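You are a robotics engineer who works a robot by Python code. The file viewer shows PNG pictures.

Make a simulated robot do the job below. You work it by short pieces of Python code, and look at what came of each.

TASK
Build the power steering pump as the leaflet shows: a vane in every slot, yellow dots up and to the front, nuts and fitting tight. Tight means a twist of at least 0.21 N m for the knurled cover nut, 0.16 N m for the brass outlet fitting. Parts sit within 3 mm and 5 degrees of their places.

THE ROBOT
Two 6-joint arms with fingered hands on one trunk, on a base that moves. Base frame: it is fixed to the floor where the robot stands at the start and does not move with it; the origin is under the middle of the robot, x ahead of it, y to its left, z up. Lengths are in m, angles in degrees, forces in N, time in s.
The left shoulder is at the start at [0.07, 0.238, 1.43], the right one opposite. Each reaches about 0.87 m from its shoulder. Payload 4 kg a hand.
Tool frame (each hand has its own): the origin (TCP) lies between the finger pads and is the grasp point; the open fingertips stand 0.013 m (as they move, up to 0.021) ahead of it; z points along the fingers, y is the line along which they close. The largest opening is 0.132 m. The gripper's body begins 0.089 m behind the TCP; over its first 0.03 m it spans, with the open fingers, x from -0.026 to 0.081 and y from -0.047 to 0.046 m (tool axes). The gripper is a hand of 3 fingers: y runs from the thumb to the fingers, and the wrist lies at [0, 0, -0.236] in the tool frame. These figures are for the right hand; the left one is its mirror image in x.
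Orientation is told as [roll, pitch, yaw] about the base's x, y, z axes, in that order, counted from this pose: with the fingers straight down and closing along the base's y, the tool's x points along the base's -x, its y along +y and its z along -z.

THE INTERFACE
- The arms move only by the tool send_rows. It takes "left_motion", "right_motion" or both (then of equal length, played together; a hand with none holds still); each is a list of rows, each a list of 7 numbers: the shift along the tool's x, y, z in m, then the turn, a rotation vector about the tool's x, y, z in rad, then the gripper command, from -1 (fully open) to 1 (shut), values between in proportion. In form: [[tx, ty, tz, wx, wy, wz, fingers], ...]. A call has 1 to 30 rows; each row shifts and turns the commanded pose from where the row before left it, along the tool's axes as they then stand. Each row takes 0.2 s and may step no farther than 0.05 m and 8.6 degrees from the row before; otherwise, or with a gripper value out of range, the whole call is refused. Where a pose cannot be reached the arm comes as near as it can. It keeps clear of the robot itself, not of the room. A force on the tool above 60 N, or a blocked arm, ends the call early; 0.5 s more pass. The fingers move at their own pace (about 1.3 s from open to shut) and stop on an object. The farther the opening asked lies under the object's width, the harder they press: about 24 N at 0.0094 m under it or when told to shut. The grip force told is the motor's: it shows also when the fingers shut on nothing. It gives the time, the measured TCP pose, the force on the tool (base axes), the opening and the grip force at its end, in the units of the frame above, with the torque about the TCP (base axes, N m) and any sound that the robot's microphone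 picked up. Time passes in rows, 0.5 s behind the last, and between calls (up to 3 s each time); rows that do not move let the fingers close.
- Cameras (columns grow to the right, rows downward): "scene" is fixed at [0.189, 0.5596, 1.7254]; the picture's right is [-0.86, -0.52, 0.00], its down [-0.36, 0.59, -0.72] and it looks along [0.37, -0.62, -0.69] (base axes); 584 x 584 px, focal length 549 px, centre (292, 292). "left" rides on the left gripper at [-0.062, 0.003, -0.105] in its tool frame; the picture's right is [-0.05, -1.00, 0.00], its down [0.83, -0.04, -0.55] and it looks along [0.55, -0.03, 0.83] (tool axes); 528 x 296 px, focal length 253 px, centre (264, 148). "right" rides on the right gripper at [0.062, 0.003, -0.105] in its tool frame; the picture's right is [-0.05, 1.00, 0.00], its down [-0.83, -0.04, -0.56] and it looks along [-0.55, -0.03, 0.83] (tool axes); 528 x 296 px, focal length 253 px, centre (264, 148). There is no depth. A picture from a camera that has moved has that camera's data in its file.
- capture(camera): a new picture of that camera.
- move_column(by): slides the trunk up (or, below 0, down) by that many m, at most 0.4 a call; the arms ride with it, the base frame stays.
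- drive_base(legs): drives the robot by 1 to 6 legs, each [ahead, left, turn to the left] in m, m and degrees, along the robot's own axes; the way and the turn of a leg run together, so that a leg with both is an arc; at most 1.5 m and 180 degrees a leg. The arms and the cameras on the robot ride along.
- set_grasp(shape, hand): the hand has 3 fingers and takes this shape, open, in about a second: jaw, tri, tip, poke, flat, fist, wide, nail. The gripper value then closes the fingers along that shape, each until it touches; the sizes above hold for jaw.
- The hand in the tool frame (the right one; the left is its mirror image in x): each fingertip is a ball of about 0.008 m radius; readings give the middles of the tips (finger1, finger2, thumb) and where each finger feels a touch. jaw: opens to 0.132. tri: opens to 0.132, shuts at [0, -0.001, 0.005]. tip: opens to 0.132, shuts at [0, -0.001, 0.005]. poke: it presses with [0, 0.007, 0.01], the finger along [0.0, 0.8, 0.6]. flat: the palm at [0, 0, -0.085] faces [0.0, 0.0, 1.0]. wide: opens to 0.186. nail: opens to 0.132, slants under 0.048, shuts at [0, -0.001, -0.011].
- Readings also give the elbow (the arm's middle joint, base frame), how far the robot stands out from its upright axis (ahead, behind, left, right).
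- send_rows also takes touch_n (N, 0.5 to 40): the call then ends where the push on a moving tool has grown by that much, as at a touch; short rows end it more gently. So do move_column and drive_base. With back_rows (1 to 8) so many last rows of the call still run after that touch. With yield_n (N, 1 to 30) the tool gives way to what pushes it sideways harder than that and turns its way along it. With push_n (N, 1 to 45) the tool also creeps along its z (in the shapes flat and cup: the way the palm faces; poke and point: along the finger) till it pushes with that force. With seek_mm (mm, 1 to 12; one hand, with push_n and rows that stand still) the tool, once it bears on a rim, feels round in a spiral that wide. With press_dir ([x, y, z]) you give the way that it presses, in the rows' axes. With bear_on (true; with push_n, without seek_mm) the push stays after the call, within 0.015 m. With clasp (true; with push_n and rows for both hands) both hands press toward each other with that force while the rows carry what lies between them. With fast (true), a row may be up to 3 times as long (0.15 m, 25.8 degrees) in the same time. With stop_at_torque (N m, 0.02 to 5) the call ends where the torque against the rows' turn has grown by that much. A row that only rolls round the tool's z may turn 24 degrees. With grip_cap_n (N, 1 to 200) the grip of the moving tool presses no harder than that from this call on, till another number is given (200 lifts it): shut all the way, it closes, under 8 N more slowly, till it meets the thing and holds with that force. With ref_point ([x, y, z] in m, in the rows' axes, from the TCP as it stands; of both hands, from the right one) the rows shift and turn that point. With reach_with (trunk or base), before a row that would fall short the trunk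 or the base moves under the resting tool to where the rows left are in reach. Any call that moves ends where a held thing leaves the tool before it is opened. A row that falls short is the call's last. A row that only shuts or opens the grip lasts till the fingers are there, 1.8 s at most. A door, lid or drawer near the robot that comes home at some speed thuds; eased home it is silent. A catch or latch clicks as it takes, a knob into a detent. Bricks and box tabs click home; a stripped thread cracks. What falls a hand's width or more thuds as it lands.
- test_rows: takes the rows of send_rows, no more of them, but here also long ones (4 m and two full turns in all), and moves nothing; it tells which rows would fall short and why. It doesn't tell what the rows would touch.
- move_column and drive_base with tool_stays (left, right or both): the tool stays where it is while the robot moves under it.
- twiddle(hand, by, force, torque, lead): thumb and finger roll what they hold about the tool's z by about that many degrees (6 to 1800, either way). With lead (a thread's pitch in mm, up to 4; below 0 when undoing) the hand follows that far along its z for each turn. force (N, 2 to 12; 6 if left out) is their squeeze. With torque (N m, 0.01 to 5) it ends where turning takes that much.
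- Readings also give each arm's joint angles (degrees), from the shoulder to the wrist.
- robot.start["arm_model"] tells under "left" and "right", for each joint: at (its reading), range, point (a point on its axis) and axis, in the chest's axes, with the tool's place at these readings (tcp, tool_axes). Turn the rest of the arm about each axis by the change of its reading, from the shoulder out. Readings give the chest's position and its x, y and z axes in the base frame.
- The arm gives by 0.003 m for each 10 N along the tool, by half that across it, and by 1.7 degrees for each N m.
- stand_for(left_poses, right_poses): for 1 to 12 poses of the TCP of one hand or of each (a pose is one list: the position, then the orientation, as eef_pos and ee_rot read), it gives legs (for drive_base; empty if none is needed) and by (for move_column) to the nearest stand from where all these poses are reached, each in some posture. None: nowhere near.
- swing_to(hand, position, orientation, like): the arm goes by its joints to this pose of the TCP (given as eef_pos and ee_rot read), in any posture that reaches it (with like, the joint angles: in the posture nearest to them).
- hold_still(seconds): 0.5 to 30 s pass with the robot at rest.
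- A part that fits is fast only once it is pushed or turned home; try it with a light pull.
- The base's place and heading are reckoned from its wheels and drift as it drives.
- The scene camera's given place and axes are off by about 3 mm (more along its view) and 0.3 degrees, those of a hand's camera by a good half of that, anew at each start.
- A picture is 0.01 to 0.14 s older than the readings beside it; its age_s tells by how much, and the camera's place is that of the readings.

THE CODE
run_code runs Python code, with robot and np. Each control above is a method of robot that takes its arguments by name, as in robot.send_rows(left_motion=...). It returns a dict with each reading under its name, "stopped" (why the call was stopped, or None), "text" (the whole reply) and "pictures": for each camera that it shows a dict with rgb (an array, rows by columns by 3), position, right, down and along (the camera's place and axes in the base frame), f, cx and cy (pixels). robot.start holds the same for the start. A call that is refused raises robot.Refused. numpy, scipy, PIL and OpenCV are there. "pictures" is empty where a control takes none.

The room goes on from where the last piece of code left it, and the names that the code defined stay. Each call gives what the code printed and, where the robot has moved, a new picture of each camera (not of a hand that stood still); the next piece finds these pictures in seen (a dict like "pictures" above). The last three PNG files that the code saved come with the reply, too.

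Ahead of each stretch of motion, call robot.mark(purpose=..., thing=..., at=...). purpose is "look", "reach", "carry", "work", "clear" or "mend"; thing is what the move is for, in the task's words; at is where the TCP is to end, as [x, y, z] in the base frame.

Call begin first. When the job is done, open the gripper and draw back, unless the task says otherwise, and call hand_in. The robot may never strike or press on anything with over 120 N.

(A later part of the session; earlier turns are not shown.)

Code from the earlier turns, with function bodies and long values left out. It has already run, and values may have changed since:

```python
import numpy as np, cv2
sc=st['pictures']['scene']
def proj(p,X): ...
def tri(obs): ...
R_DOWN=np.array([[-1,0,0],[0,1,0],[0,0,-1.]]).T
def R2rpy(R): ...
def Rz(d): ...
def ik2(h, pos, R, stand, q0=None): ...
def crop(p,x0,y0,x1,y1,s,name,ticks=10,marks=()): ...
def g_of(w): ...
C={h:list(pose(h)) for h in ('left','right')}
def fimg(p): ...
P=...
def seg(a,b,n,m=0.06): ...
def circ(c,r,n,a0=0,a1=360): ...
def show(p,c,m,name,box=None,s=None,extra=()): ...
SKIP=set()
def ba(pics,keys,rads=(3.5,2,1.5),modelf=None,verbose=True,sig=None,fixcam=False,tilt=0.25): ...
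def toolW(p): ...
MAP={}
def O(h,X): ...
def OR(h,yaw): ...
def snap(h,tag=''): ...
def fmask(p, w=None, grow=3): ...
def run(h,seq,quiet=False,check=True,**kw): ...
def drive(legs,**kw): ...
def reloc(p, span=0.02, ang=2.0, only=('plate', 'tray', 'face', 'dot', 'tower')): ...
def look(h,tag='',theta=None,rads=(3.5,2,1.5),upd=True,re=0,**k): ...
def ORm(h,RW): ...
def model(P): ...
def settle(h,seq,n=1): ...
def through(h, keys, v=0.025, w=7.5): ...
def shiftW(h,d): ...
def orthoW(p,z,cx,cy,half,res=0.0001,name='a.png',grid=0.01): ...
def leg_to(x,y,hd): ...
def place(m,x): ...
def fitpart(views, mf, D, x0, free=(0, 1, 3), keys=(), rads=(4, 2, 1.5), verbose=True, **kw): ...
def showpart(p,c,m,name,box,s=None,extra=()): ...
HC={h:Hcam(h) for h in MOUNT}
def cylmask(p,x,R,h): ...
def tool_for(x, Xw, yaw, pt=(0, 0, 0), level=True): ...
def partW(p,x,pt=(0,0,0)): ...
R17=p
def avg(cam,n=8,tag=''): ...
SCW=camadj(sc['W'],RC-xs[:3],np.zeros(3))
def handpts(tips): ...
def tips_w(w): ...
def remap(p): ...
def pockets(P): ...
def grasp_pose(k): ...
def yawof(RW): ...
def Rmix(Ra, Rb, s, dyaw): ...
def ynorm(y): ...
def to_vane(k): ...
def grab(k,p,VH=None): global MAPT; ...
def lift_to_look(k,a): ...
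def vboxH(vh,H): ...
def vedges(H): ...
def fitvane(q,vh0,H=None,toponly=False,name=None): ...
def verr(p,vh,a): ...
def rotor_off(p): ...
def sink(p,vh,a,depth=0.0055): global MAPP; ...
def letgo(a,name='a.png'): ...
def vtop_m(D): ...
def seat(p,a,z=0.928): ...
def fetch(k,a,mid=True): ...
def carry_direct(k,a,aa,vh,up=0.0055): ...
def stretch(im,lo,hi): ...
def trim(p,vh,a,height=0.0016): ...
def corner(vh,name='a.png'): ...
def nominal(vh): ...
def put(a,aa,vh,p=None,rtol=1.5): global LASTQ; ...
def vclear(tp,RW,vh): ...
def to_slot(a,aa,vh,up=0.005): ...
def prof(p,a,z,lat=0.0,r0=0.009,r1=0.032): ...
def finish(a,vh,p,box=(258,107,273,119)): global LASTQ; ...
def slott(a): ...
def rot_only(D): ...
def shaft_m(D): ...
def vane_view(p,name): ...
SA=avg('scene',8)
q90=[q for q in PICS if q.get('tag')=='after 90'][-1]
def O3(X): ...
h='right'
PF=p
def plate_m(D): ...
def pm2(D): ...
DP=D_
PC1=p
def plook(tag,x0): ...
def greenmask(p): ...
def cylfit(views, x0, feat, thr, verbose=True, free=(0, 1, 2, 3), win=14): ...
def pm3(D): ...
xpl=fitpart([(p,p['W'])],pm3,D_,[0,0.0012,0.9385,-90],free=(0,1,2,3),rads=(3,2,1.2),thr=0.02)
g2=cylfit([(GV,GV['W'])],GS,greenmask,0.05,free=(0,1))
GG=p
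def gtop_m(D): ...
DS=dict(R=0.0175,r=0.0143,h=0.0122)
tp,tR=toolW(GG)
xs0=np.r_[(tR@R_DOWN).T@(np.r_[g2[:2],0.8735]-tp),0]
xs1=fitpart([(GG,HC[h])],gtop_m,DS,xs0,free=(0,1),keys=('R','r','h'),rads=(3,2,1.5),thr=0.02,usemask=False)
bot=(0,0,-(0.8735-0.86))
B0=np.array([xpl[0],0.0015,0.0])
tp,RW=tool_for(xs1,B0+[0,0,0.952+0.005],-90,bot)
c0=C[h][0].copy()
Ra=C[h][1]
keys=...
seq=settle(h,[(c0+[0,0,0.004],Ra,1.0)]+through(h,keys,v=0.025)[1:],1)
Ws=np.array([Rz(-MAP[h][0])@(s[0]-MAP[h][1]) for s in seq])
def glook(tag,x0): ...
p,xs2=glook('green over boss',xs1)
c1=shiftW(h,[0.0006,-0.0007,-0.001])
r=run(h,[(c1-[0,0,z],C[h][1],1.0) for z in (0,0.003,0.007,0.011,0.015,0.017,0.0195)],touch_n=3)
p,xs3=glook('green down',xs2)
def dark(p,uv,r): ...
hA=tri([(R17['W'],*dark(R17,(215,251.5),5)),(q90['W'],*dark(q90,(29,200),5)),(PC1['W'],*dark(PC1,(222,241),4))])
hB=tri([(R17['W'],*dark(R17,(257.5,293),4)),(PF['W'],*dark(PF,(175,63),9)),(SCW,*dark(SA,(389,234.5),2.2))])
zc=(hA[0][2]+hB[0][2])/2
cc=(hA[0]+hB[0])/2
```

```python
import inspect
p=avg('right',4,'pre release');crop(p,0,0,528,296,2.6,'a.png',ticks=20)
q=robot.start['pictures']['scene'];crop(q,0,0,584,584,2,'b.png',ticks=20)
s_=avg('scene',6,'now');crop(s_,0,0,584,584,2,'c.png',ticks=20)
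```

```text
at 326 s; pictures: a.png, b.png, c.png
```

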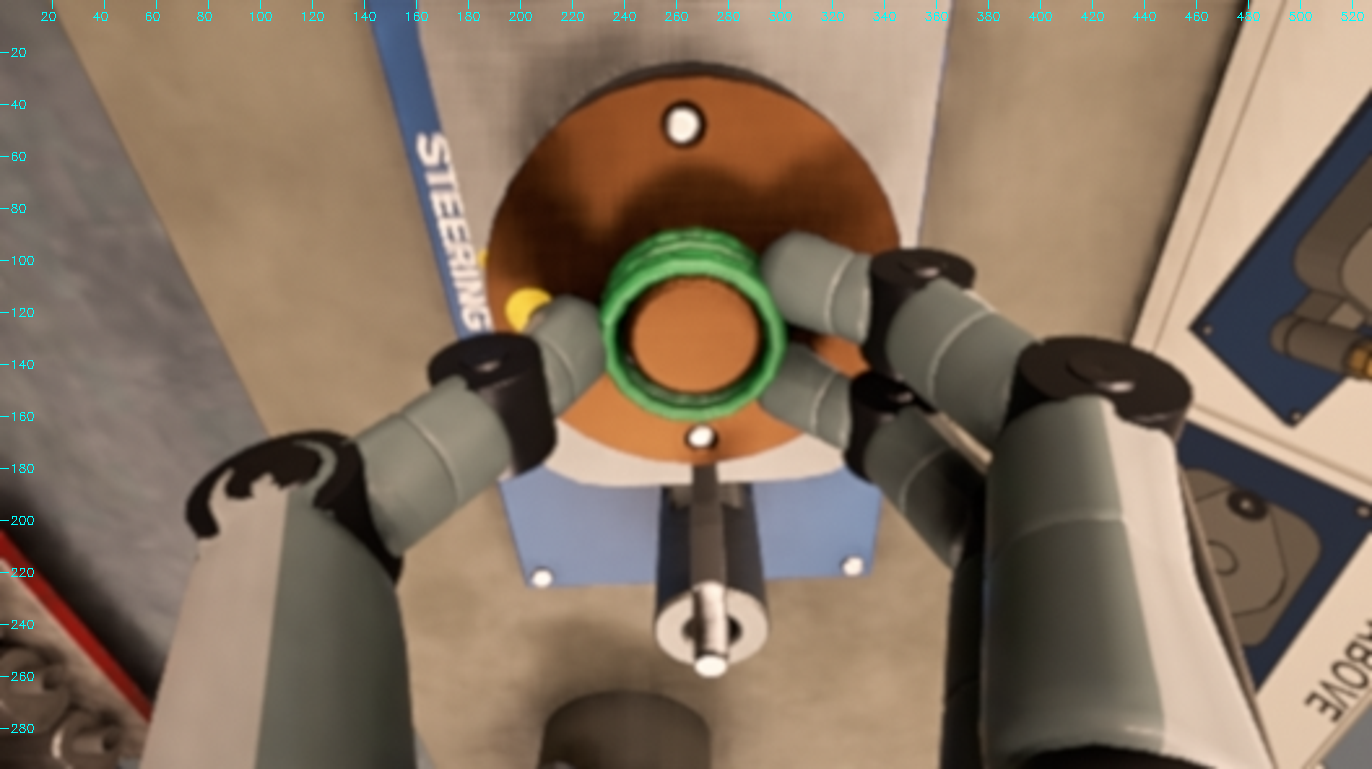

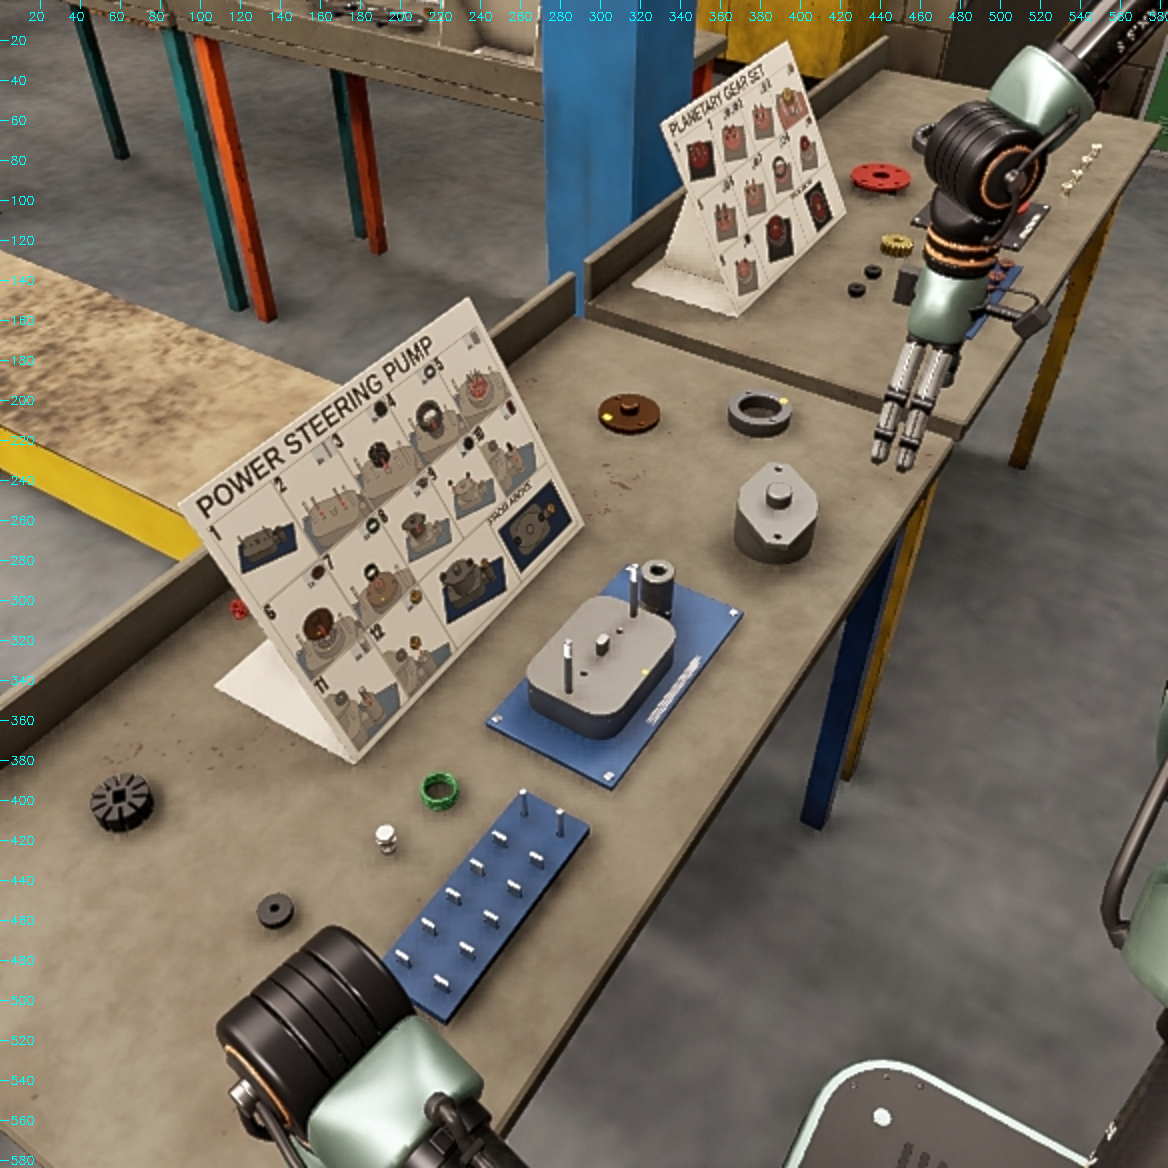

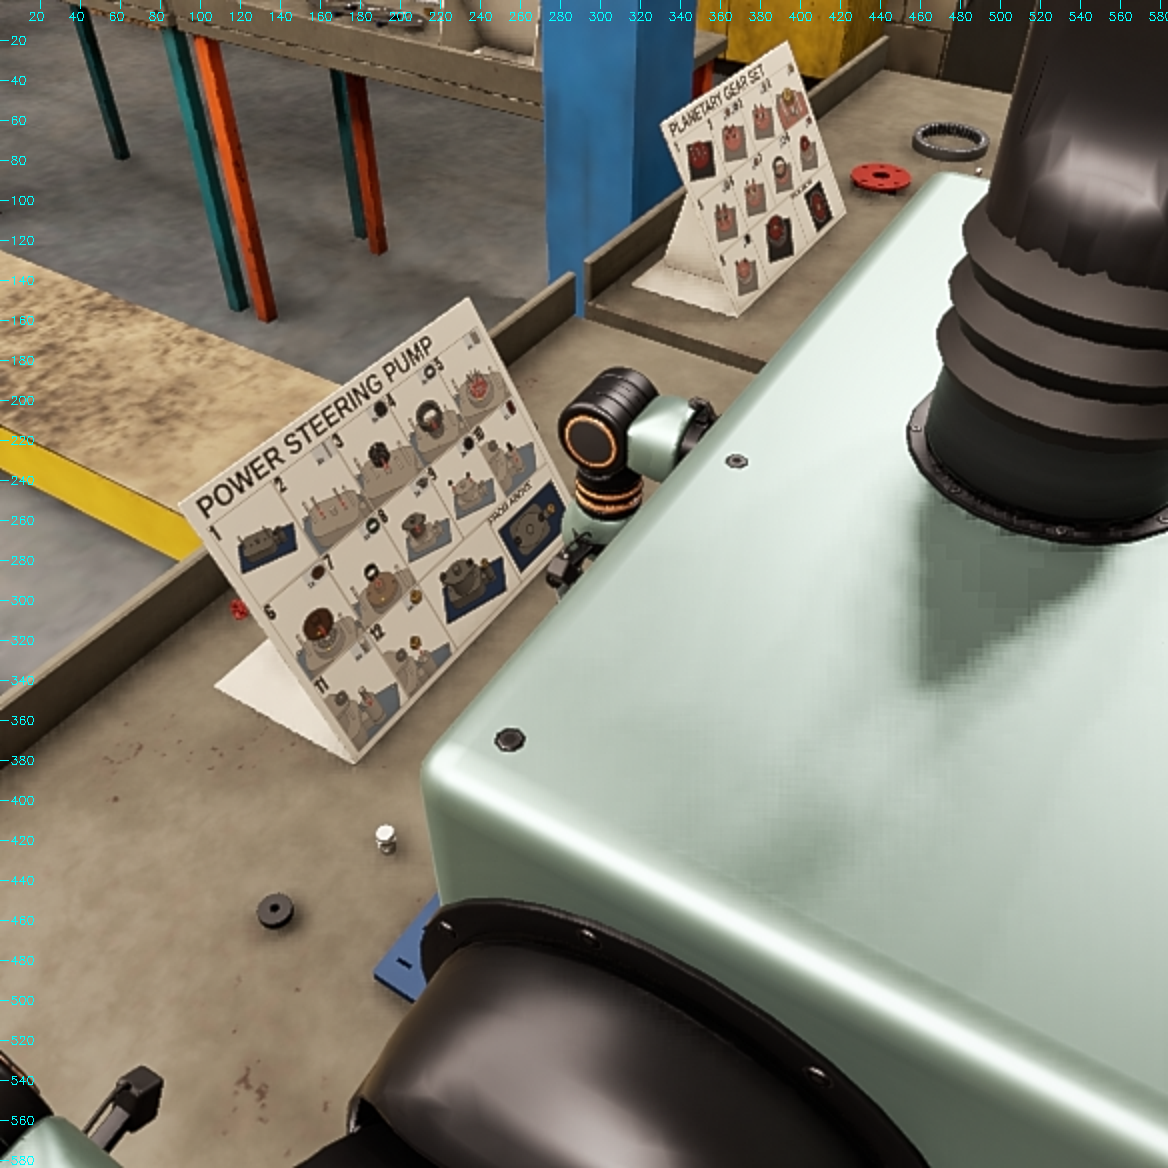

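```python
h='right'
robot.mark(purpose='clear',thing='green spring',at=list(map(float,C[h][0]+[0,0,0.075])))
p0=C[h][0].copy();R0=C[h][1].copy()
seq=[(p0,R0,g_of(0.046))]*2+[(p0+[0,0,dz],R0,g_of(0.05)) for dz in (0.006,0.02,0.04,0.06,0.072,0.075)]
run(h,seq)
G5=look(h,'green released',re=0.006)
show(G5,G5['W'],model(P),'a.png')
for st in [(0.18,0.11,0,1.484),(0.15,0.11,0,1.484),(0.13,0.11,0,1.484)]:
    print(st)
    for n,X,yaw in [('cover',(-0.0505,-0.3005,0.934),-67),('cover up',(-0.0505,-0.3005,1.06),-67),('mid',(0,-0.1,1.065),-80),('pump hi',(0,0,1.065),-90),('pump',(0,0,0.98),-90)]:
        q,e,mg,pts=ik2(h,O(h,X),OR(h,yaw),st);print('   ',n,q.round(0),round(e,1),mg.min().round(1))
```

```text
t 329.4 right [ 0.5746 -0.1152  1.0297] [0.0, 0.5, -92.5] F [-0.1, -0.3, 0.2] T [-0.01, -0.03, -0.02] w 0.0505 g 0.0 stop: None
   meas-cmd mm [ 1.8 -1.   0.5] deg [ 0.5  -0.02 -0.1 ] q [-1.4, 41.2, 0.0, 103.3, 42.2, -98.5, 10.9]
reloc [ 8.5439  0.001   0.     -0.5   ]
green released n 132 med px 0.12 pos [   2.12   59.28 1135.34] d [-0.9 -2.5  0.2] rot [ 0.39 -0.09  0.35] sd [0.26 0.28 0.15]
tool in W [  -0.98   -1.07 1029.38] [  0.09   0.89 -90.25] map -2.15 [ 573.86 -113.12   -0.13]
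(0.18, 0.11, 0, 1.484)
    cover [-17.  52.   0.  88.  52. -72. -23.] 0.0 43.0
    cover up [-19.  68.   0. 105.  66. -79.  -8.] 32.3 36.4
    mid [  -0.   25.    0.  118.   28. -115.    5.] 0.0 0.4
    pump hi [   2.   -4.    0.  119.   -5. -121.   -0.] 0.0 -5.7
    pump [  -3.   -3.    0.  108.   -3. -105.    1.] 0.1 10.0
(0.15, 0.11, 0, 1.484)
    cover [ -9.  47.   0.  83.  48. -76. -26.] 0.0 38.5
    cover up [-23.  79.   0. 101.  74. -69.  -9.] 0.0 42.5
    mid [   5.   22.    0.  112.   24. -115.    1.] 0.1 -0.4
    pump hi [   7.   -4.    0.  113.   -4. -120.    0.] 0.0 -4.8
    pump [   2.   -3.    0.  102.   -3. -105.    2.] 0.1 10.4
(0.13, 0.11, 0, 1.484)
    cover [ -4.  44.   0.  79.  45. -79. -28.] 0.0 36.3
    cover up [-12.  67.   0.  98.  66. -81. -14.] 0.0 33.7
    mid [   9.   20.    0.  108.   22. -115.   -1.] 0.0 -0.4
    pump hi [  10.   -3.    0.  109.   -4. -119.    1.] 0.2 -3.9
    pump [   6.   -3.    0.   98.   -3. -104.    2.] 0.1 11.0
at 329 s; pictures: scene, right, a.png
```

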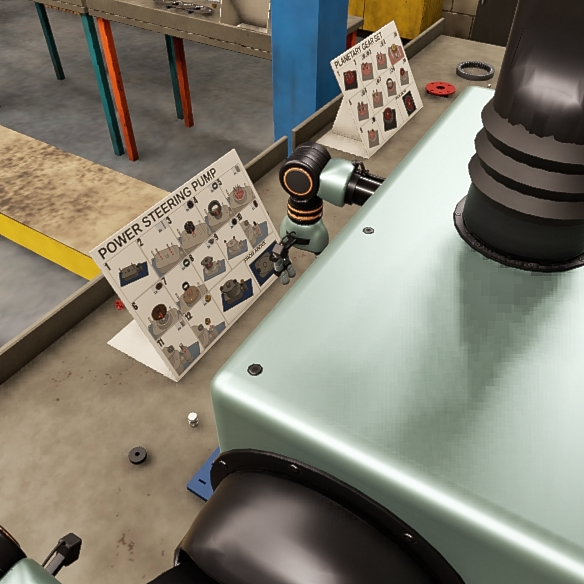

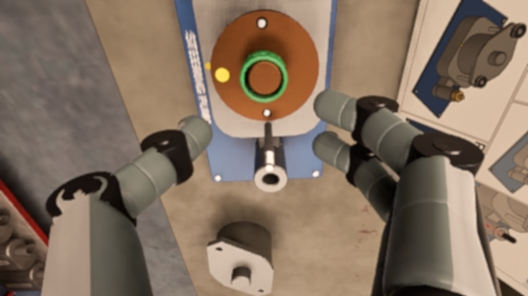

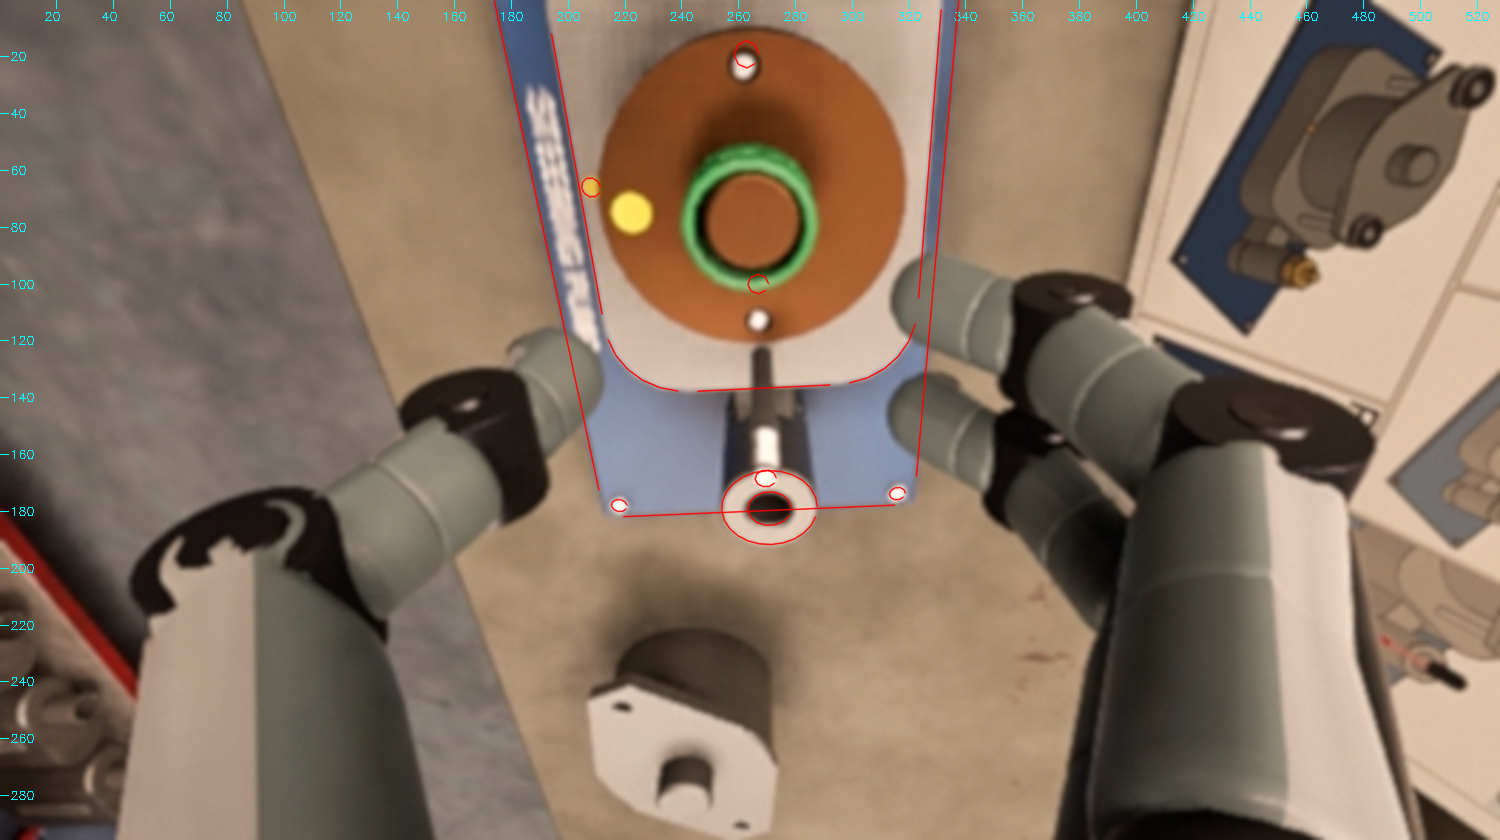

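```python
L=[('cover',(-0.0505,-0.3005,0.934),-67),('cover up',(-0.0505,-0.3005,1.0),-67),('mid',(-0.01,-0.15,1.062),-80),('pump hi',(0,0,1.062),-90),('pump',(0,0,0.98),-90)]
for st in [(0.17,0.20,0,1.484),(0.17,0.18,0,1.484),(0.15,0.18,0,1.484),(0.17,0.16,0,1.484),(0.17,0.18,5,1.484),(0.17,0.14,5,1.484),(0.17,0.10,10,1.484),(0.17,0.06,15,1.484),(0.17,0.22,-5,1.484),(0.17,0.24,-10,1.484)]:
    out=[]
    for n,X,yaw in L:
        q,e,mg,pts=ik2(h,O(h,X),OR(h,yaw),st);out.append((n,round(e,1),float(mg.min().round(0)),int(q[3]),int(q[5])))
    print(st,out)
def so(st,X,yaw):
    r=robot.stand_for(right_poses=[list(map(float,np.r_[O(h,X),R2rpy(OR(h,yaw))])) for n,X,yaw in L]);return r['text']
print(so(0,0,0))
```

```text
(0.17, 0.2, 0, 1.484) [('cover', np.float64(0.0), 45.0, 68, -70), ('cover up', np.float64(0.1), 46.0, 79, -69), ('mid', np.float64(0.0), 24.0, 105, -90), ('pump hi', np.float64(0.0), -1.0, 115, -115), ('pump', np.float64(0.0), 12.0, 104, -102)]
(0.17, 0.18, 0, 1.484) [('cover', np.float64(0.0), 44.0, 72, -70), ('cover up', np.float64(0.0), 46.0, 84, -68), ('mid', np.float64(0.0), 21.0, 107, -94), ('pump hi', np.float64(0.1), -3.0, 115, -117), ('pump', np.float64(0.0), 11.0, 105, -103)]
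(0.15, 0.18, 0, 1.484) [('cover', np.float64(0.0), 42.0, 69, -73), ('cover up', np.float64(0.0), 40.0, 80, -74), ('mid', np.float64(0.0), 17.0, 103, -98), ('pump hi', np.float64(0.1), -2.0, 111, -117), ('pump', np.float64(0.0), 12.0, 101, -103)]
(0.17, 0.16, 0, 1.484) [('cover', np.float64(0.0), 44.0, 77, -71), ('cover up', np.float64(0.0), 45.0, 88, -68), ('mid', np.float64(0.0), 18.0, 109, -97), ('pump hi', np.float64(0.1), -4.0, 116, -119), ('pump', np.float64(0.0), 11.0, 105, -104)]
(0.17, 0.18, 5, 1.484) [('cover', np.float64(0.2), 43.0, 74, -60), ('cover up', np.float64(11.6), 22.0, 85, -46), ('mid', np.float64(0.2), 34.0, 110, -65), ('pump hi', np.float64(0.0), 2.0, 119, -112), ('pump', np.float64(0.0), 14.0, 108, -100)]
(0.17, 0.14, 5, 1.484) [('cover', np.float64(0.0), 40.0, 83, -61), ('cover up', np.float64(20.3), 16.0, 93, -40), ('mid', np.float64(0.0), 29.0, 114, -82), ('pump hi', np.float64(0.0), -3.0, 120, -118), ('pump', np.float64(0.0), 11.0, 109, -103)]
(0.17, 0.1, 10, 1.484) [('cover', np.float64(0.0), 23.0, 91, -47), ('cover up', np.float64(85.4), -5.0, 102, -16), ('mid', np.float64(2.9), 23.0, 120, -59), ('pump hi', np.float64(0.0), -3.0, 124, -118), ('pump', np.float64(0.1), 11.0, 113, -103)]
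(0.17, 0.06, 15, 1.484) [('cover', np.float64(2.0), 0.0, 98, -25), ('cover up', np.float64(128.1), 27.0, 109, -63), ('mid', np.float64(41.3), 17.0, 126, -56), ('pump hi', np.float64(0.0), -4.0, 127, -119), ('pump', np.float64(0.0), 11.0, 116, -103)]
(0.17, 0.22, -5, 1.484) [('cover', np.float64(0.0), 39.0, 59, -76), ('cover up', np.float64(0.0), 34.0, 72, -81), ('mid', np.float64(0.0), 14.0, 99, -101), ('pump hi', np.float64(0.0), -2.0, 110, -117), ('pump', np.float64(0.0), 12.0, 99, -103)]
(0.17, 0.24, -10, 1.484) [('cover', np.float64(0.0), 37.0, 49, -77), ('cover up', np.float64(0.0), 28.0, 63, -86), ('mid', np.float64(0.0), 9.0, 92, -105), ('pump hi', np.float64(0.0), -2.0, 104, -117), ('pump', np.float64(0.0), 12.0, 94, -102)]
legs: [[-0.15, -0.3, 0.0], [0.0, 0.0, 15.0]]
by: 0.0
at 329 s; pictures: scene
```

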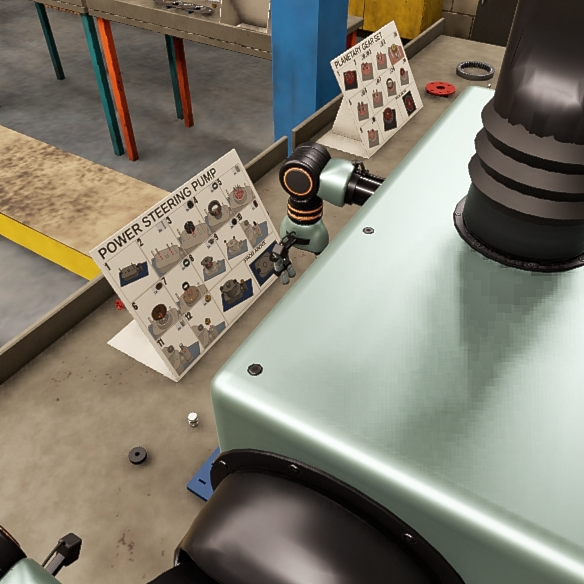

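```python
COV=np.array([-0.0505,-0.3005,0.918])
robot.mark(purpose='reach',thing='cover',at=list(map(float,O(h,COV+[0,0,0.016]))))
drive([leg_to(0.16,0.19,0)])
K0=look(h,'cover far',re=0.012)
show(K0,K0['W'],model(P),'a.png')
```

```text
base [0.1602, 0.1804, 0.6] chest [0.1624, 0.1817, 1.4837] stop None
t 331.3 left [0.5074 0.4243 1.026 ] [0.0, 0.0, -89.3] F [0.3, -0.2, 0.2] T [-0.04, 0.0, -0.03] w 0.0449 g 0.1 stop: None
t 331.3 right [ 0.5741 -0.234   1.0286] [-0.1, 0.2, -91.6] F [-0.1, -0.7, -0.6] T [-0.01, -0.01, 0.0] w 0.0505 g 0.0 stop: None
reloc [ 6.8434 -0.001   0.003  -1.    ]
cover far n 95 med px 0.16 pos [   5.73  -57.66 1133.83] d [-0.6 -1.5 -0.1] rot [0.45 0.02 1.08] sd [0.33 0.26 0.22]
tool in W [   3.2  -118.49 1028.14] [ -0.12   0.65 -89.36] map -2.24 [ 575.53 -115.47    0.46]
at 331 s; pictures: scene, right, left, a.png
```

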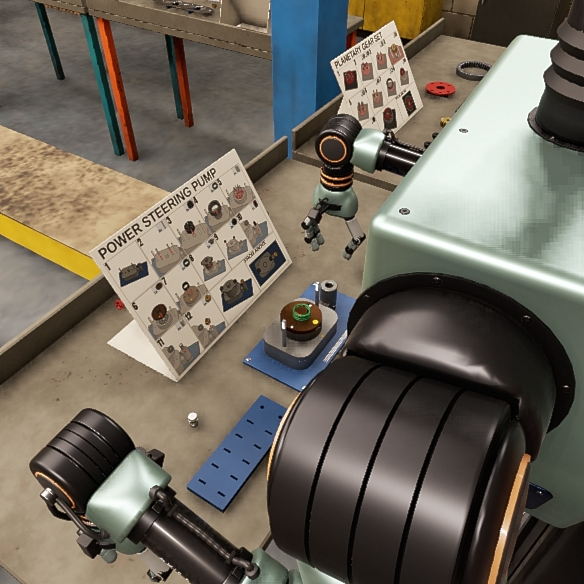

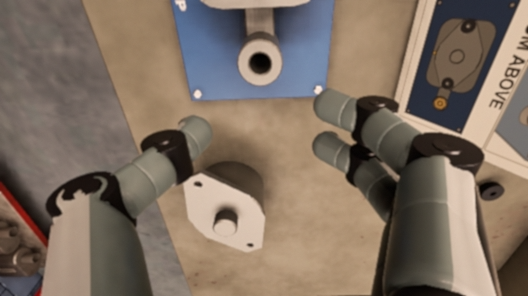

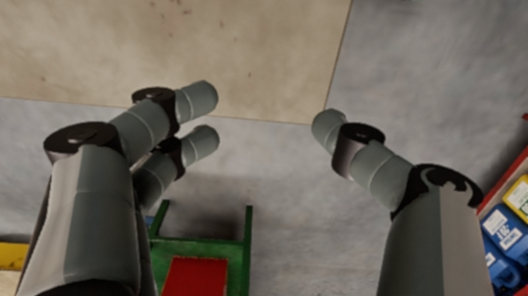

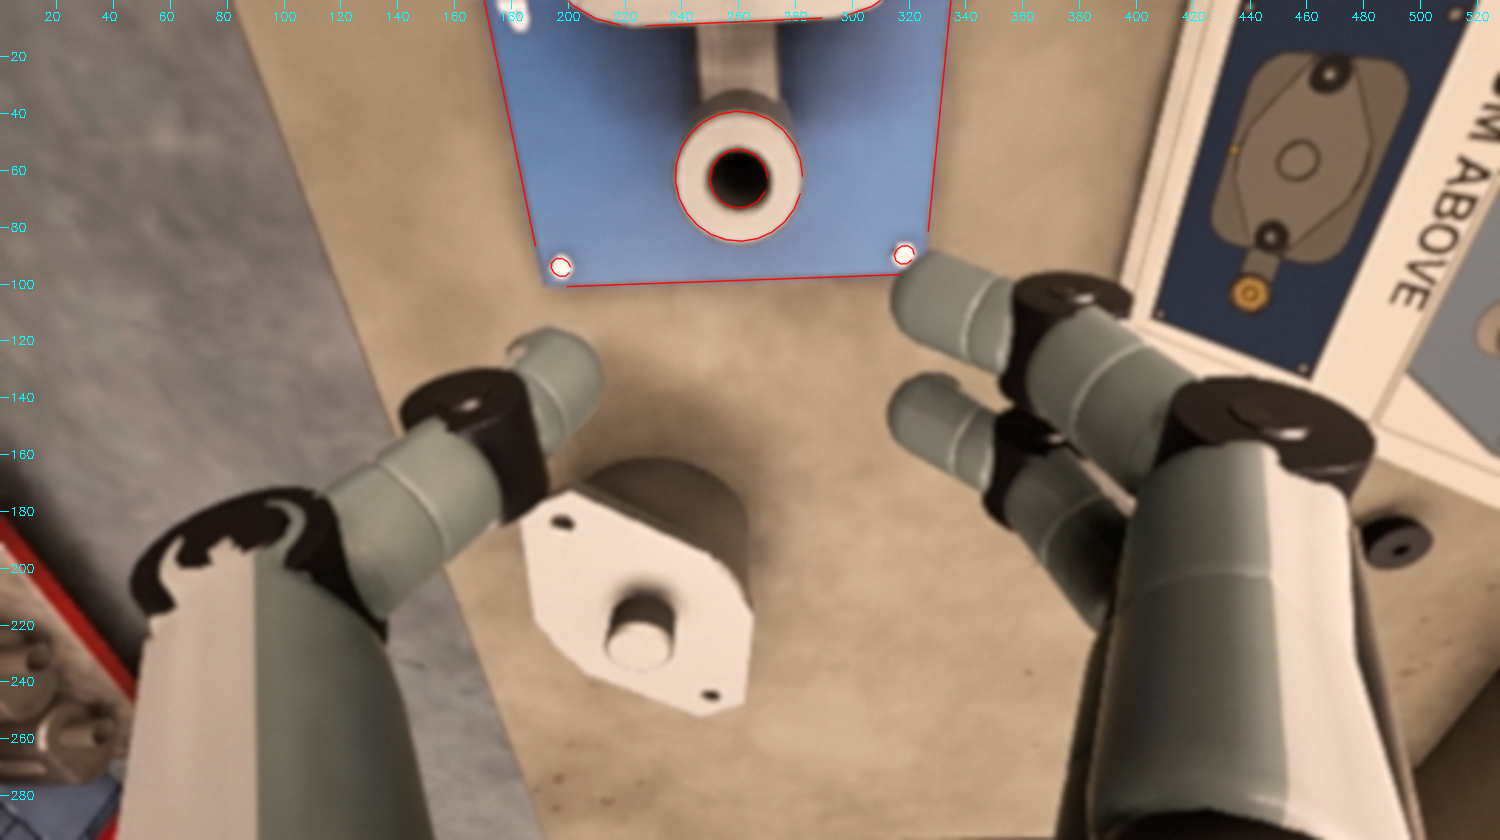

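```python
K0a=avg(h,6,'cover far avg');K0a['W']=K0['W'];fmask(K0a)
ob=[]
def dk(p,uv): return dark(p,uv,4)
hN=[(K0['W'],*dk(K0a,(198,184))),(G5['W'],*dk(G5,(219,248.5)))]
hF=[(K0['W'],*dk(K0a,(250,244.5))),(G5['W'],*dk(G5,(261,290.5)))]
q0=dict(robot.start['pictures']['scene']);
hN.append((SCW,*dark(q0,(388.5,268),3)));hF.append((SCW,*dark(q0,(388.5,234.5),3)))
XN,rn=tri(hN);XF,rf=tri(hF);print(XN,rn,XF,rf);print((XN+XF)/2,np.linalg.norm(XN-XF),np.degrees(np.arctan2(*(XF-XN)[1::-1])))
orthoW(K0a,0.918,-0.05,-0.30,0.09,0.00015,'a.png')
```

```text
[-0.0771 -0.2469  0.9149] [array([0.1, 0.2]), array([-0.1, -0.1]), array([-0., -0.])] [-0.0252 -0.3583  0.9154] [array([0., 0.]), array([-0., -0.]), array([ 0., -0.])]
[-0.0511 -0.3026  0.9151] 0.12288978205194828 -65.02875613648317
at 331 s; pictures: a.png
```

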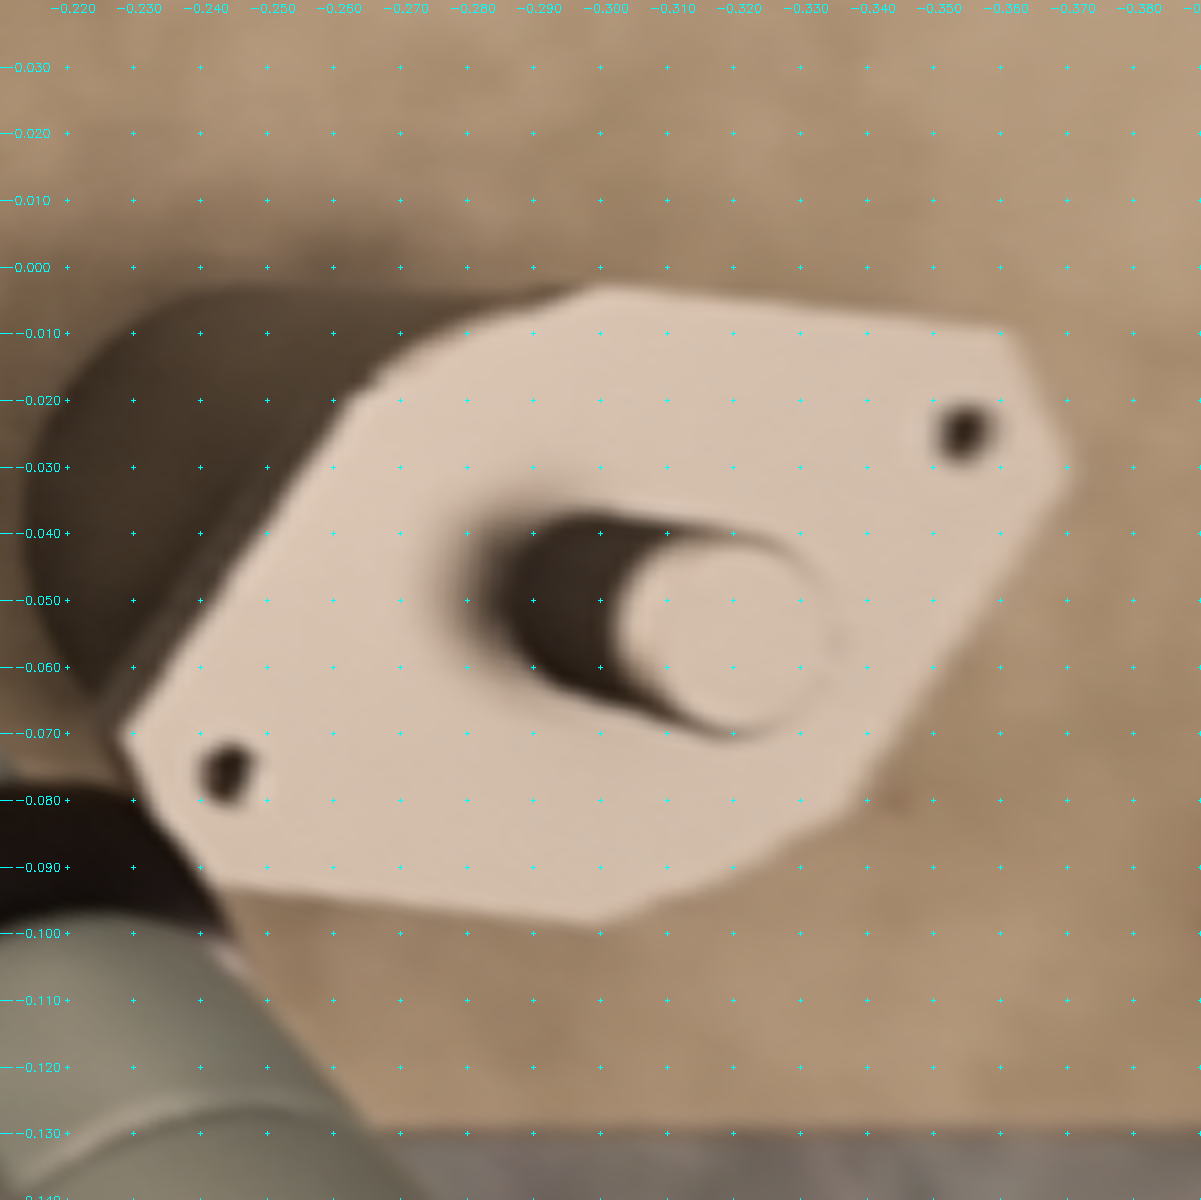

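```python
DC=dict(L=0.073,tw=0.012,vx=0.021,vy=0.043,hs=0.0619,hr=0.004,kr=0.014,kh=0.018,R=0.047)
def cover_m(D,knob=True):
    L,tw,vx,vy=D['L'],D['tw'],D['vx'],D['vy'];m={}
    V=[(L,-tw),(L,tw),(vx,vy),(-vx,vy),(-L,tw),(-L,-tw),(-vx,-vy),(vx,-vy)]
    for i in (0,1,3,4,5,7):
        a,b=V[i],V[(i+1)%8];m['e%d'%i]=(*seg((*a,0),(*b,0),5 if i in(0,4) else 14,0.15 if i in (0,4) else 0.08),-1,None)
    for s,a in ((1,90),(-1,270)):
        m['arc%d'%s]=(*circ((0,0,0),D['R'],5,a-12,a+12),-1,None)
        m['hole%d'%s]=(*circ((s*D['hs'],0,0),D['hr'],12),1,None)
    if knob: m['knob']=(*circ((0,0,D['kh']),D['kr'],32),-1,None)
    return m
q0.pop('mask',None)
views=[(K0a,K0['W']),(G5,G5['W']),(q0,SCW)]
xc=fitpart(views,cover_m,DC,[-0.0511,-0.3026,0.9155,-65],free=(0,1,2,3),keys=('L','tw','vx','vy','hr','kr','kh','R'),rads=(3,2,1.5),thr=0.05)
m=place(cover_m(DC),xc);showpart(K0a,K0['W'],m,'a.png',(170,150,280,260));showpart(q0,SCW,m,'b.png',(355,220,420,290))
```

```text
part [ -51.29 -302.65  915.27] [-65.32   0.     0.  ] n 340 med px 0.12 sd [ 0.04  0.16  0.12  0.06  0.15  0.14 17.16 10.27  0.07  0.1   0.13  0.11] {'L': 74.07, 'tw': 12.12, 'vx': 27.98, 'vy': 39.73, 'hr': 3.76, 'kr': 12.75, 'kh': 14.6, 'R': 45.96}
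at 331 s; pictures: a.png, b.png
```

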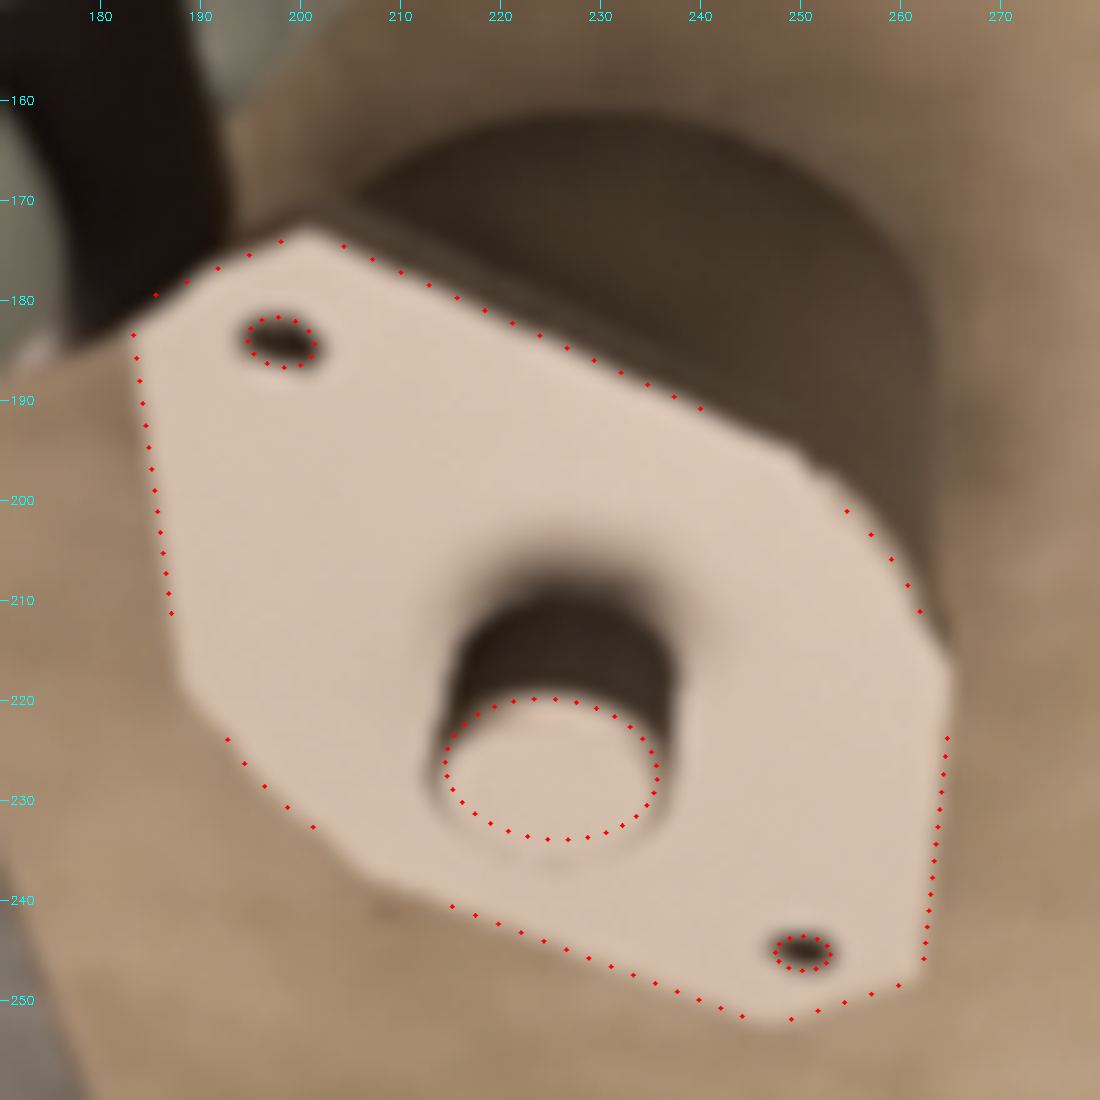

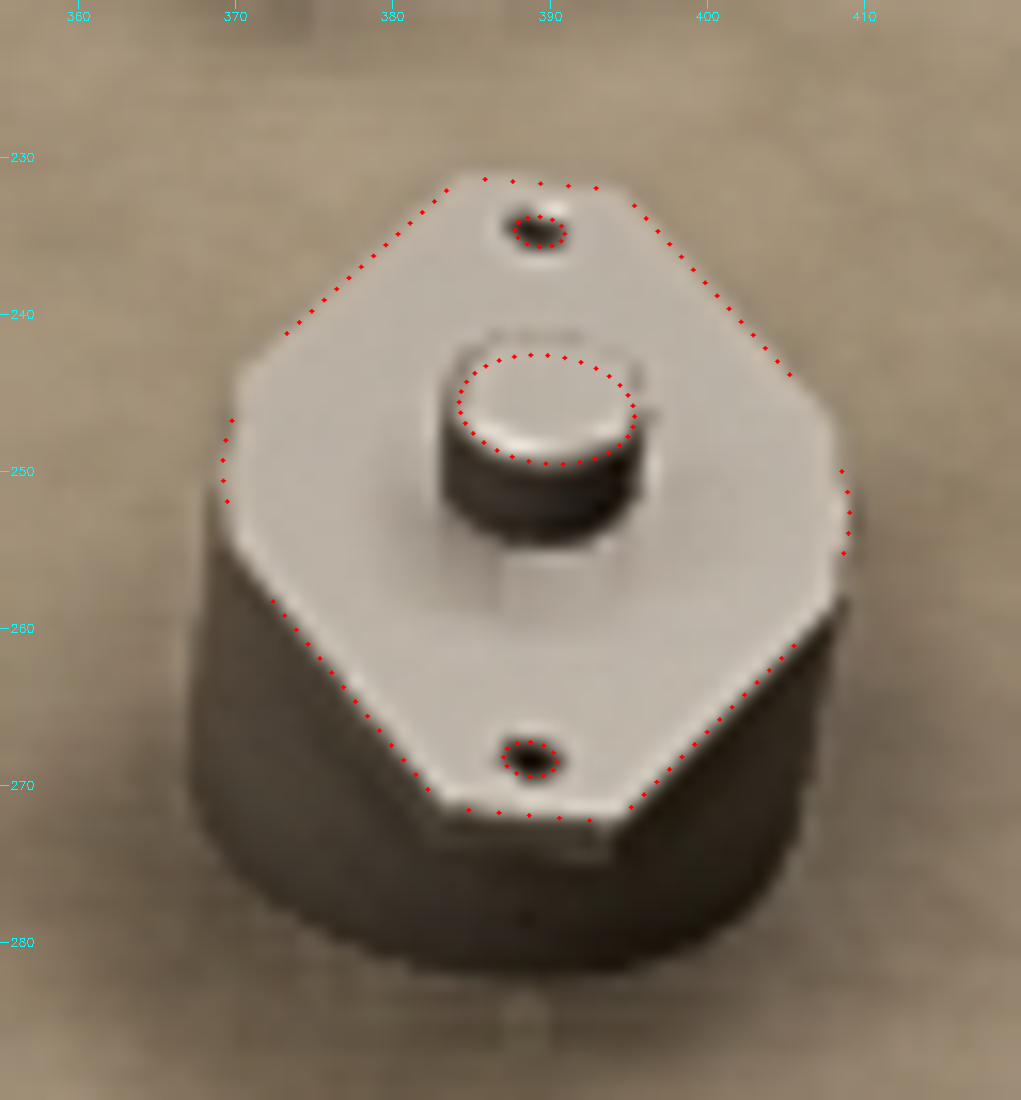

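```python
DC.update(vx=0.02,vy=0.0445,kr=0.014,kh=0.016)
yawc=xc[3];COV=xc[:3].copy()
aim=COV-Rz(yawc)@np.array([0,0.0012,0])
robot.mark(purpose='reach',thing='cover',at=list(map(float,O(h,aim+[0,0,0.0155]))))
seq=through(h,[(O(h,aim+[0.004,0.03,0.085]),OR(h,yawc-3)),(O(h,aim+[0,0,0.048]),OR(h,yawc))],v=0.035)
run(h,settle(h,seq))
K1=avg(h,4,'cover hover');fmask(K1)
xh=fitpart([(K1,K1['W'])],cover_m,DC,xc[:4],free=(0,1,2,3),rads=(6,3,1.5),thr=0.05)
showpart(K1,K1['W'],place(cover_m(DC),xh),'a.png',(100,0,430,296))
```

```text
t 333.5 right [ 0.5106 -0.4155  0.9628] [-0.1, -0.2, -67.4] F [0.3, 0.3, 0.3] T [0.0, -0.02, 0.03] w 0.0506 g 0.0 stop: None
   meas-cmd mm [-0.8  0.8 -0.9] deg [-0.22  0.02  0.15] q [-12.8, 59.2, 0.0, 77.0, 62.2, -70.9, -33.9]
part [ -49.69 -306.04  916.96] [-65.51   0.     0.  ] n 83 med px 0.42 sd [0.04 0.05 0.09 0.07] {}
at 333 s; pictures: scene, right, a.png
```

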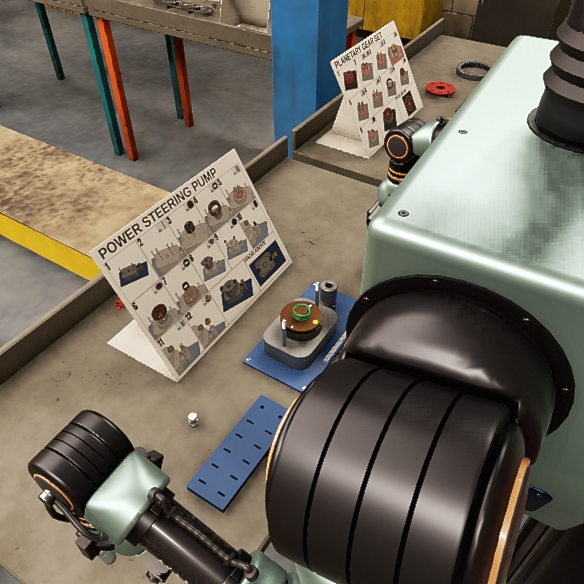

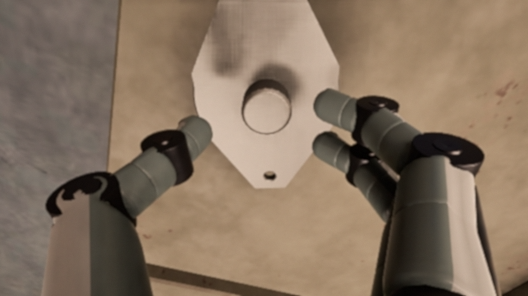

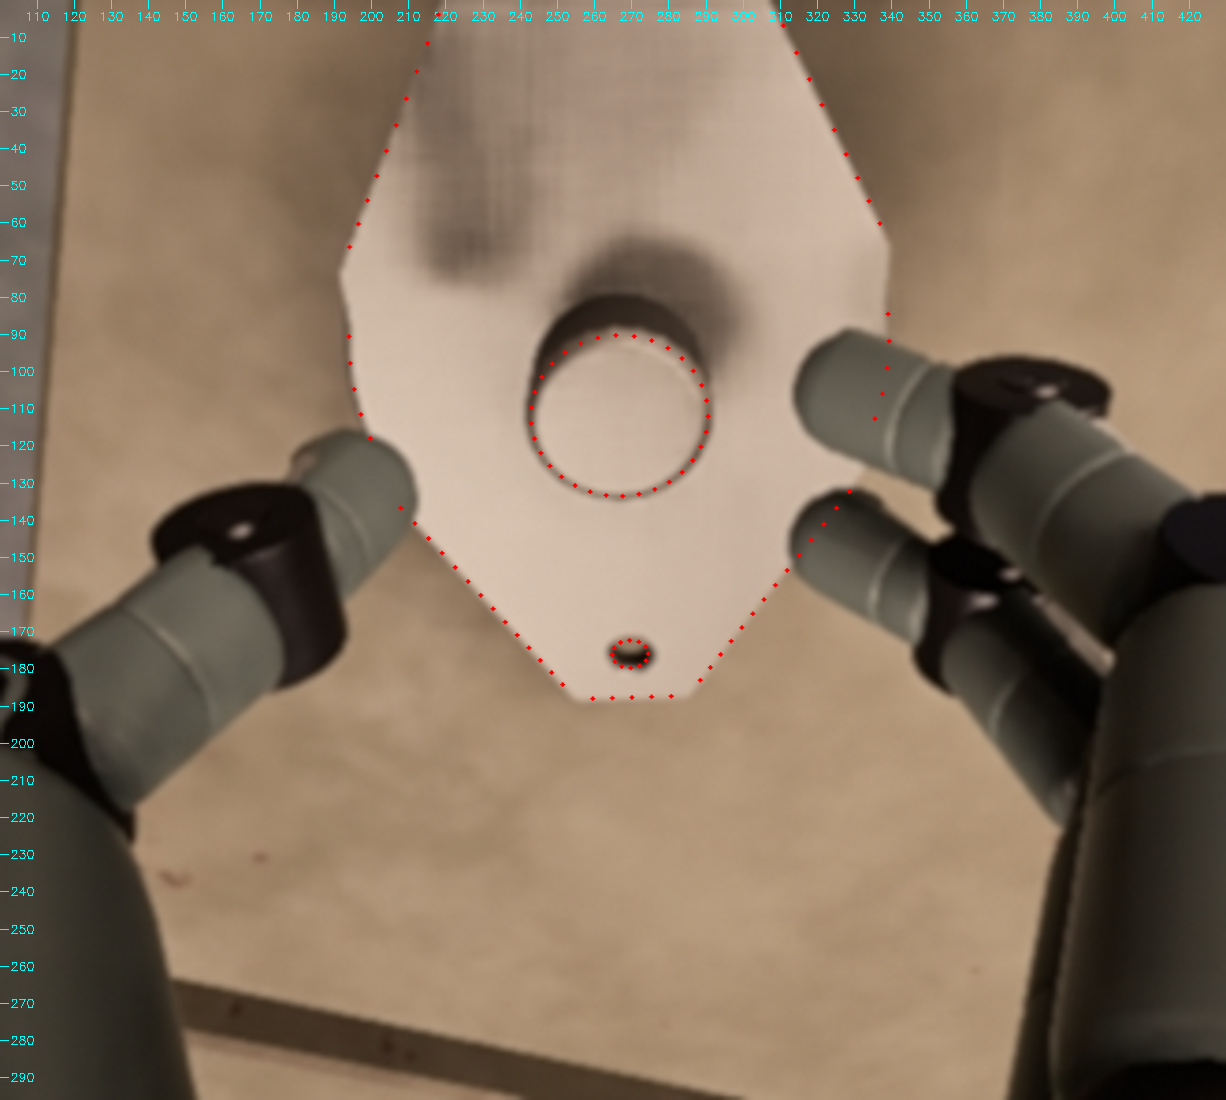

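```python
cm0=lambda D: cover_m(D,False)
x1=fitpart([(K1,HC[h])],cm0,DC,[0.0037,0.0013,-0.046,0],free=(0,1,2,3),rads=(4,2,1.5),thr=0.03)
x2=fitpart([(K1,HC[h])],cm0,DC,x1,free=(0,1,2,3,4,5),rads=(2,1.5),thr=0.03)
D2=dict(DC);x3=fitpart([(K1,HC[h])],cm0,D2,x1,free=(0,1,2,3),keys=('tw','vy','R','hr'),rads=(2,1.5),thr=0.03)
m=place(cover_m(DC),x1)
showpart(K1,HC[h],m,'a.png',(180,0,350,200),extra=[proj(HC[h],circ(x1[:3],0.014,40,0,359.9)[0])])
```

```text
part [  3.61   1.3  -46.24] [-0.29  0.    0.  ] n 55 med px 0.09 sd [0.06 0.03 0.08 0.06] {}
part [  3.38   1.34 -46.97] [-0.28 -0.37 -0.91] n 55 med px 0.08 sd [0.12 0.06 0.29 0.08 0.45 0.36] {}
part [  3.55   1.28 -46.28] [-0.29  0.    0.  ] n 55 med px 0.05 sd [0.19 0.03 0.3  0.06 0.13 0.18 0.14 0.09] {'tw': 12.27, 'vy': 44.39, 'R': 45.67, 'hr': 4.71}
at 333 s; pictures: a.png
```

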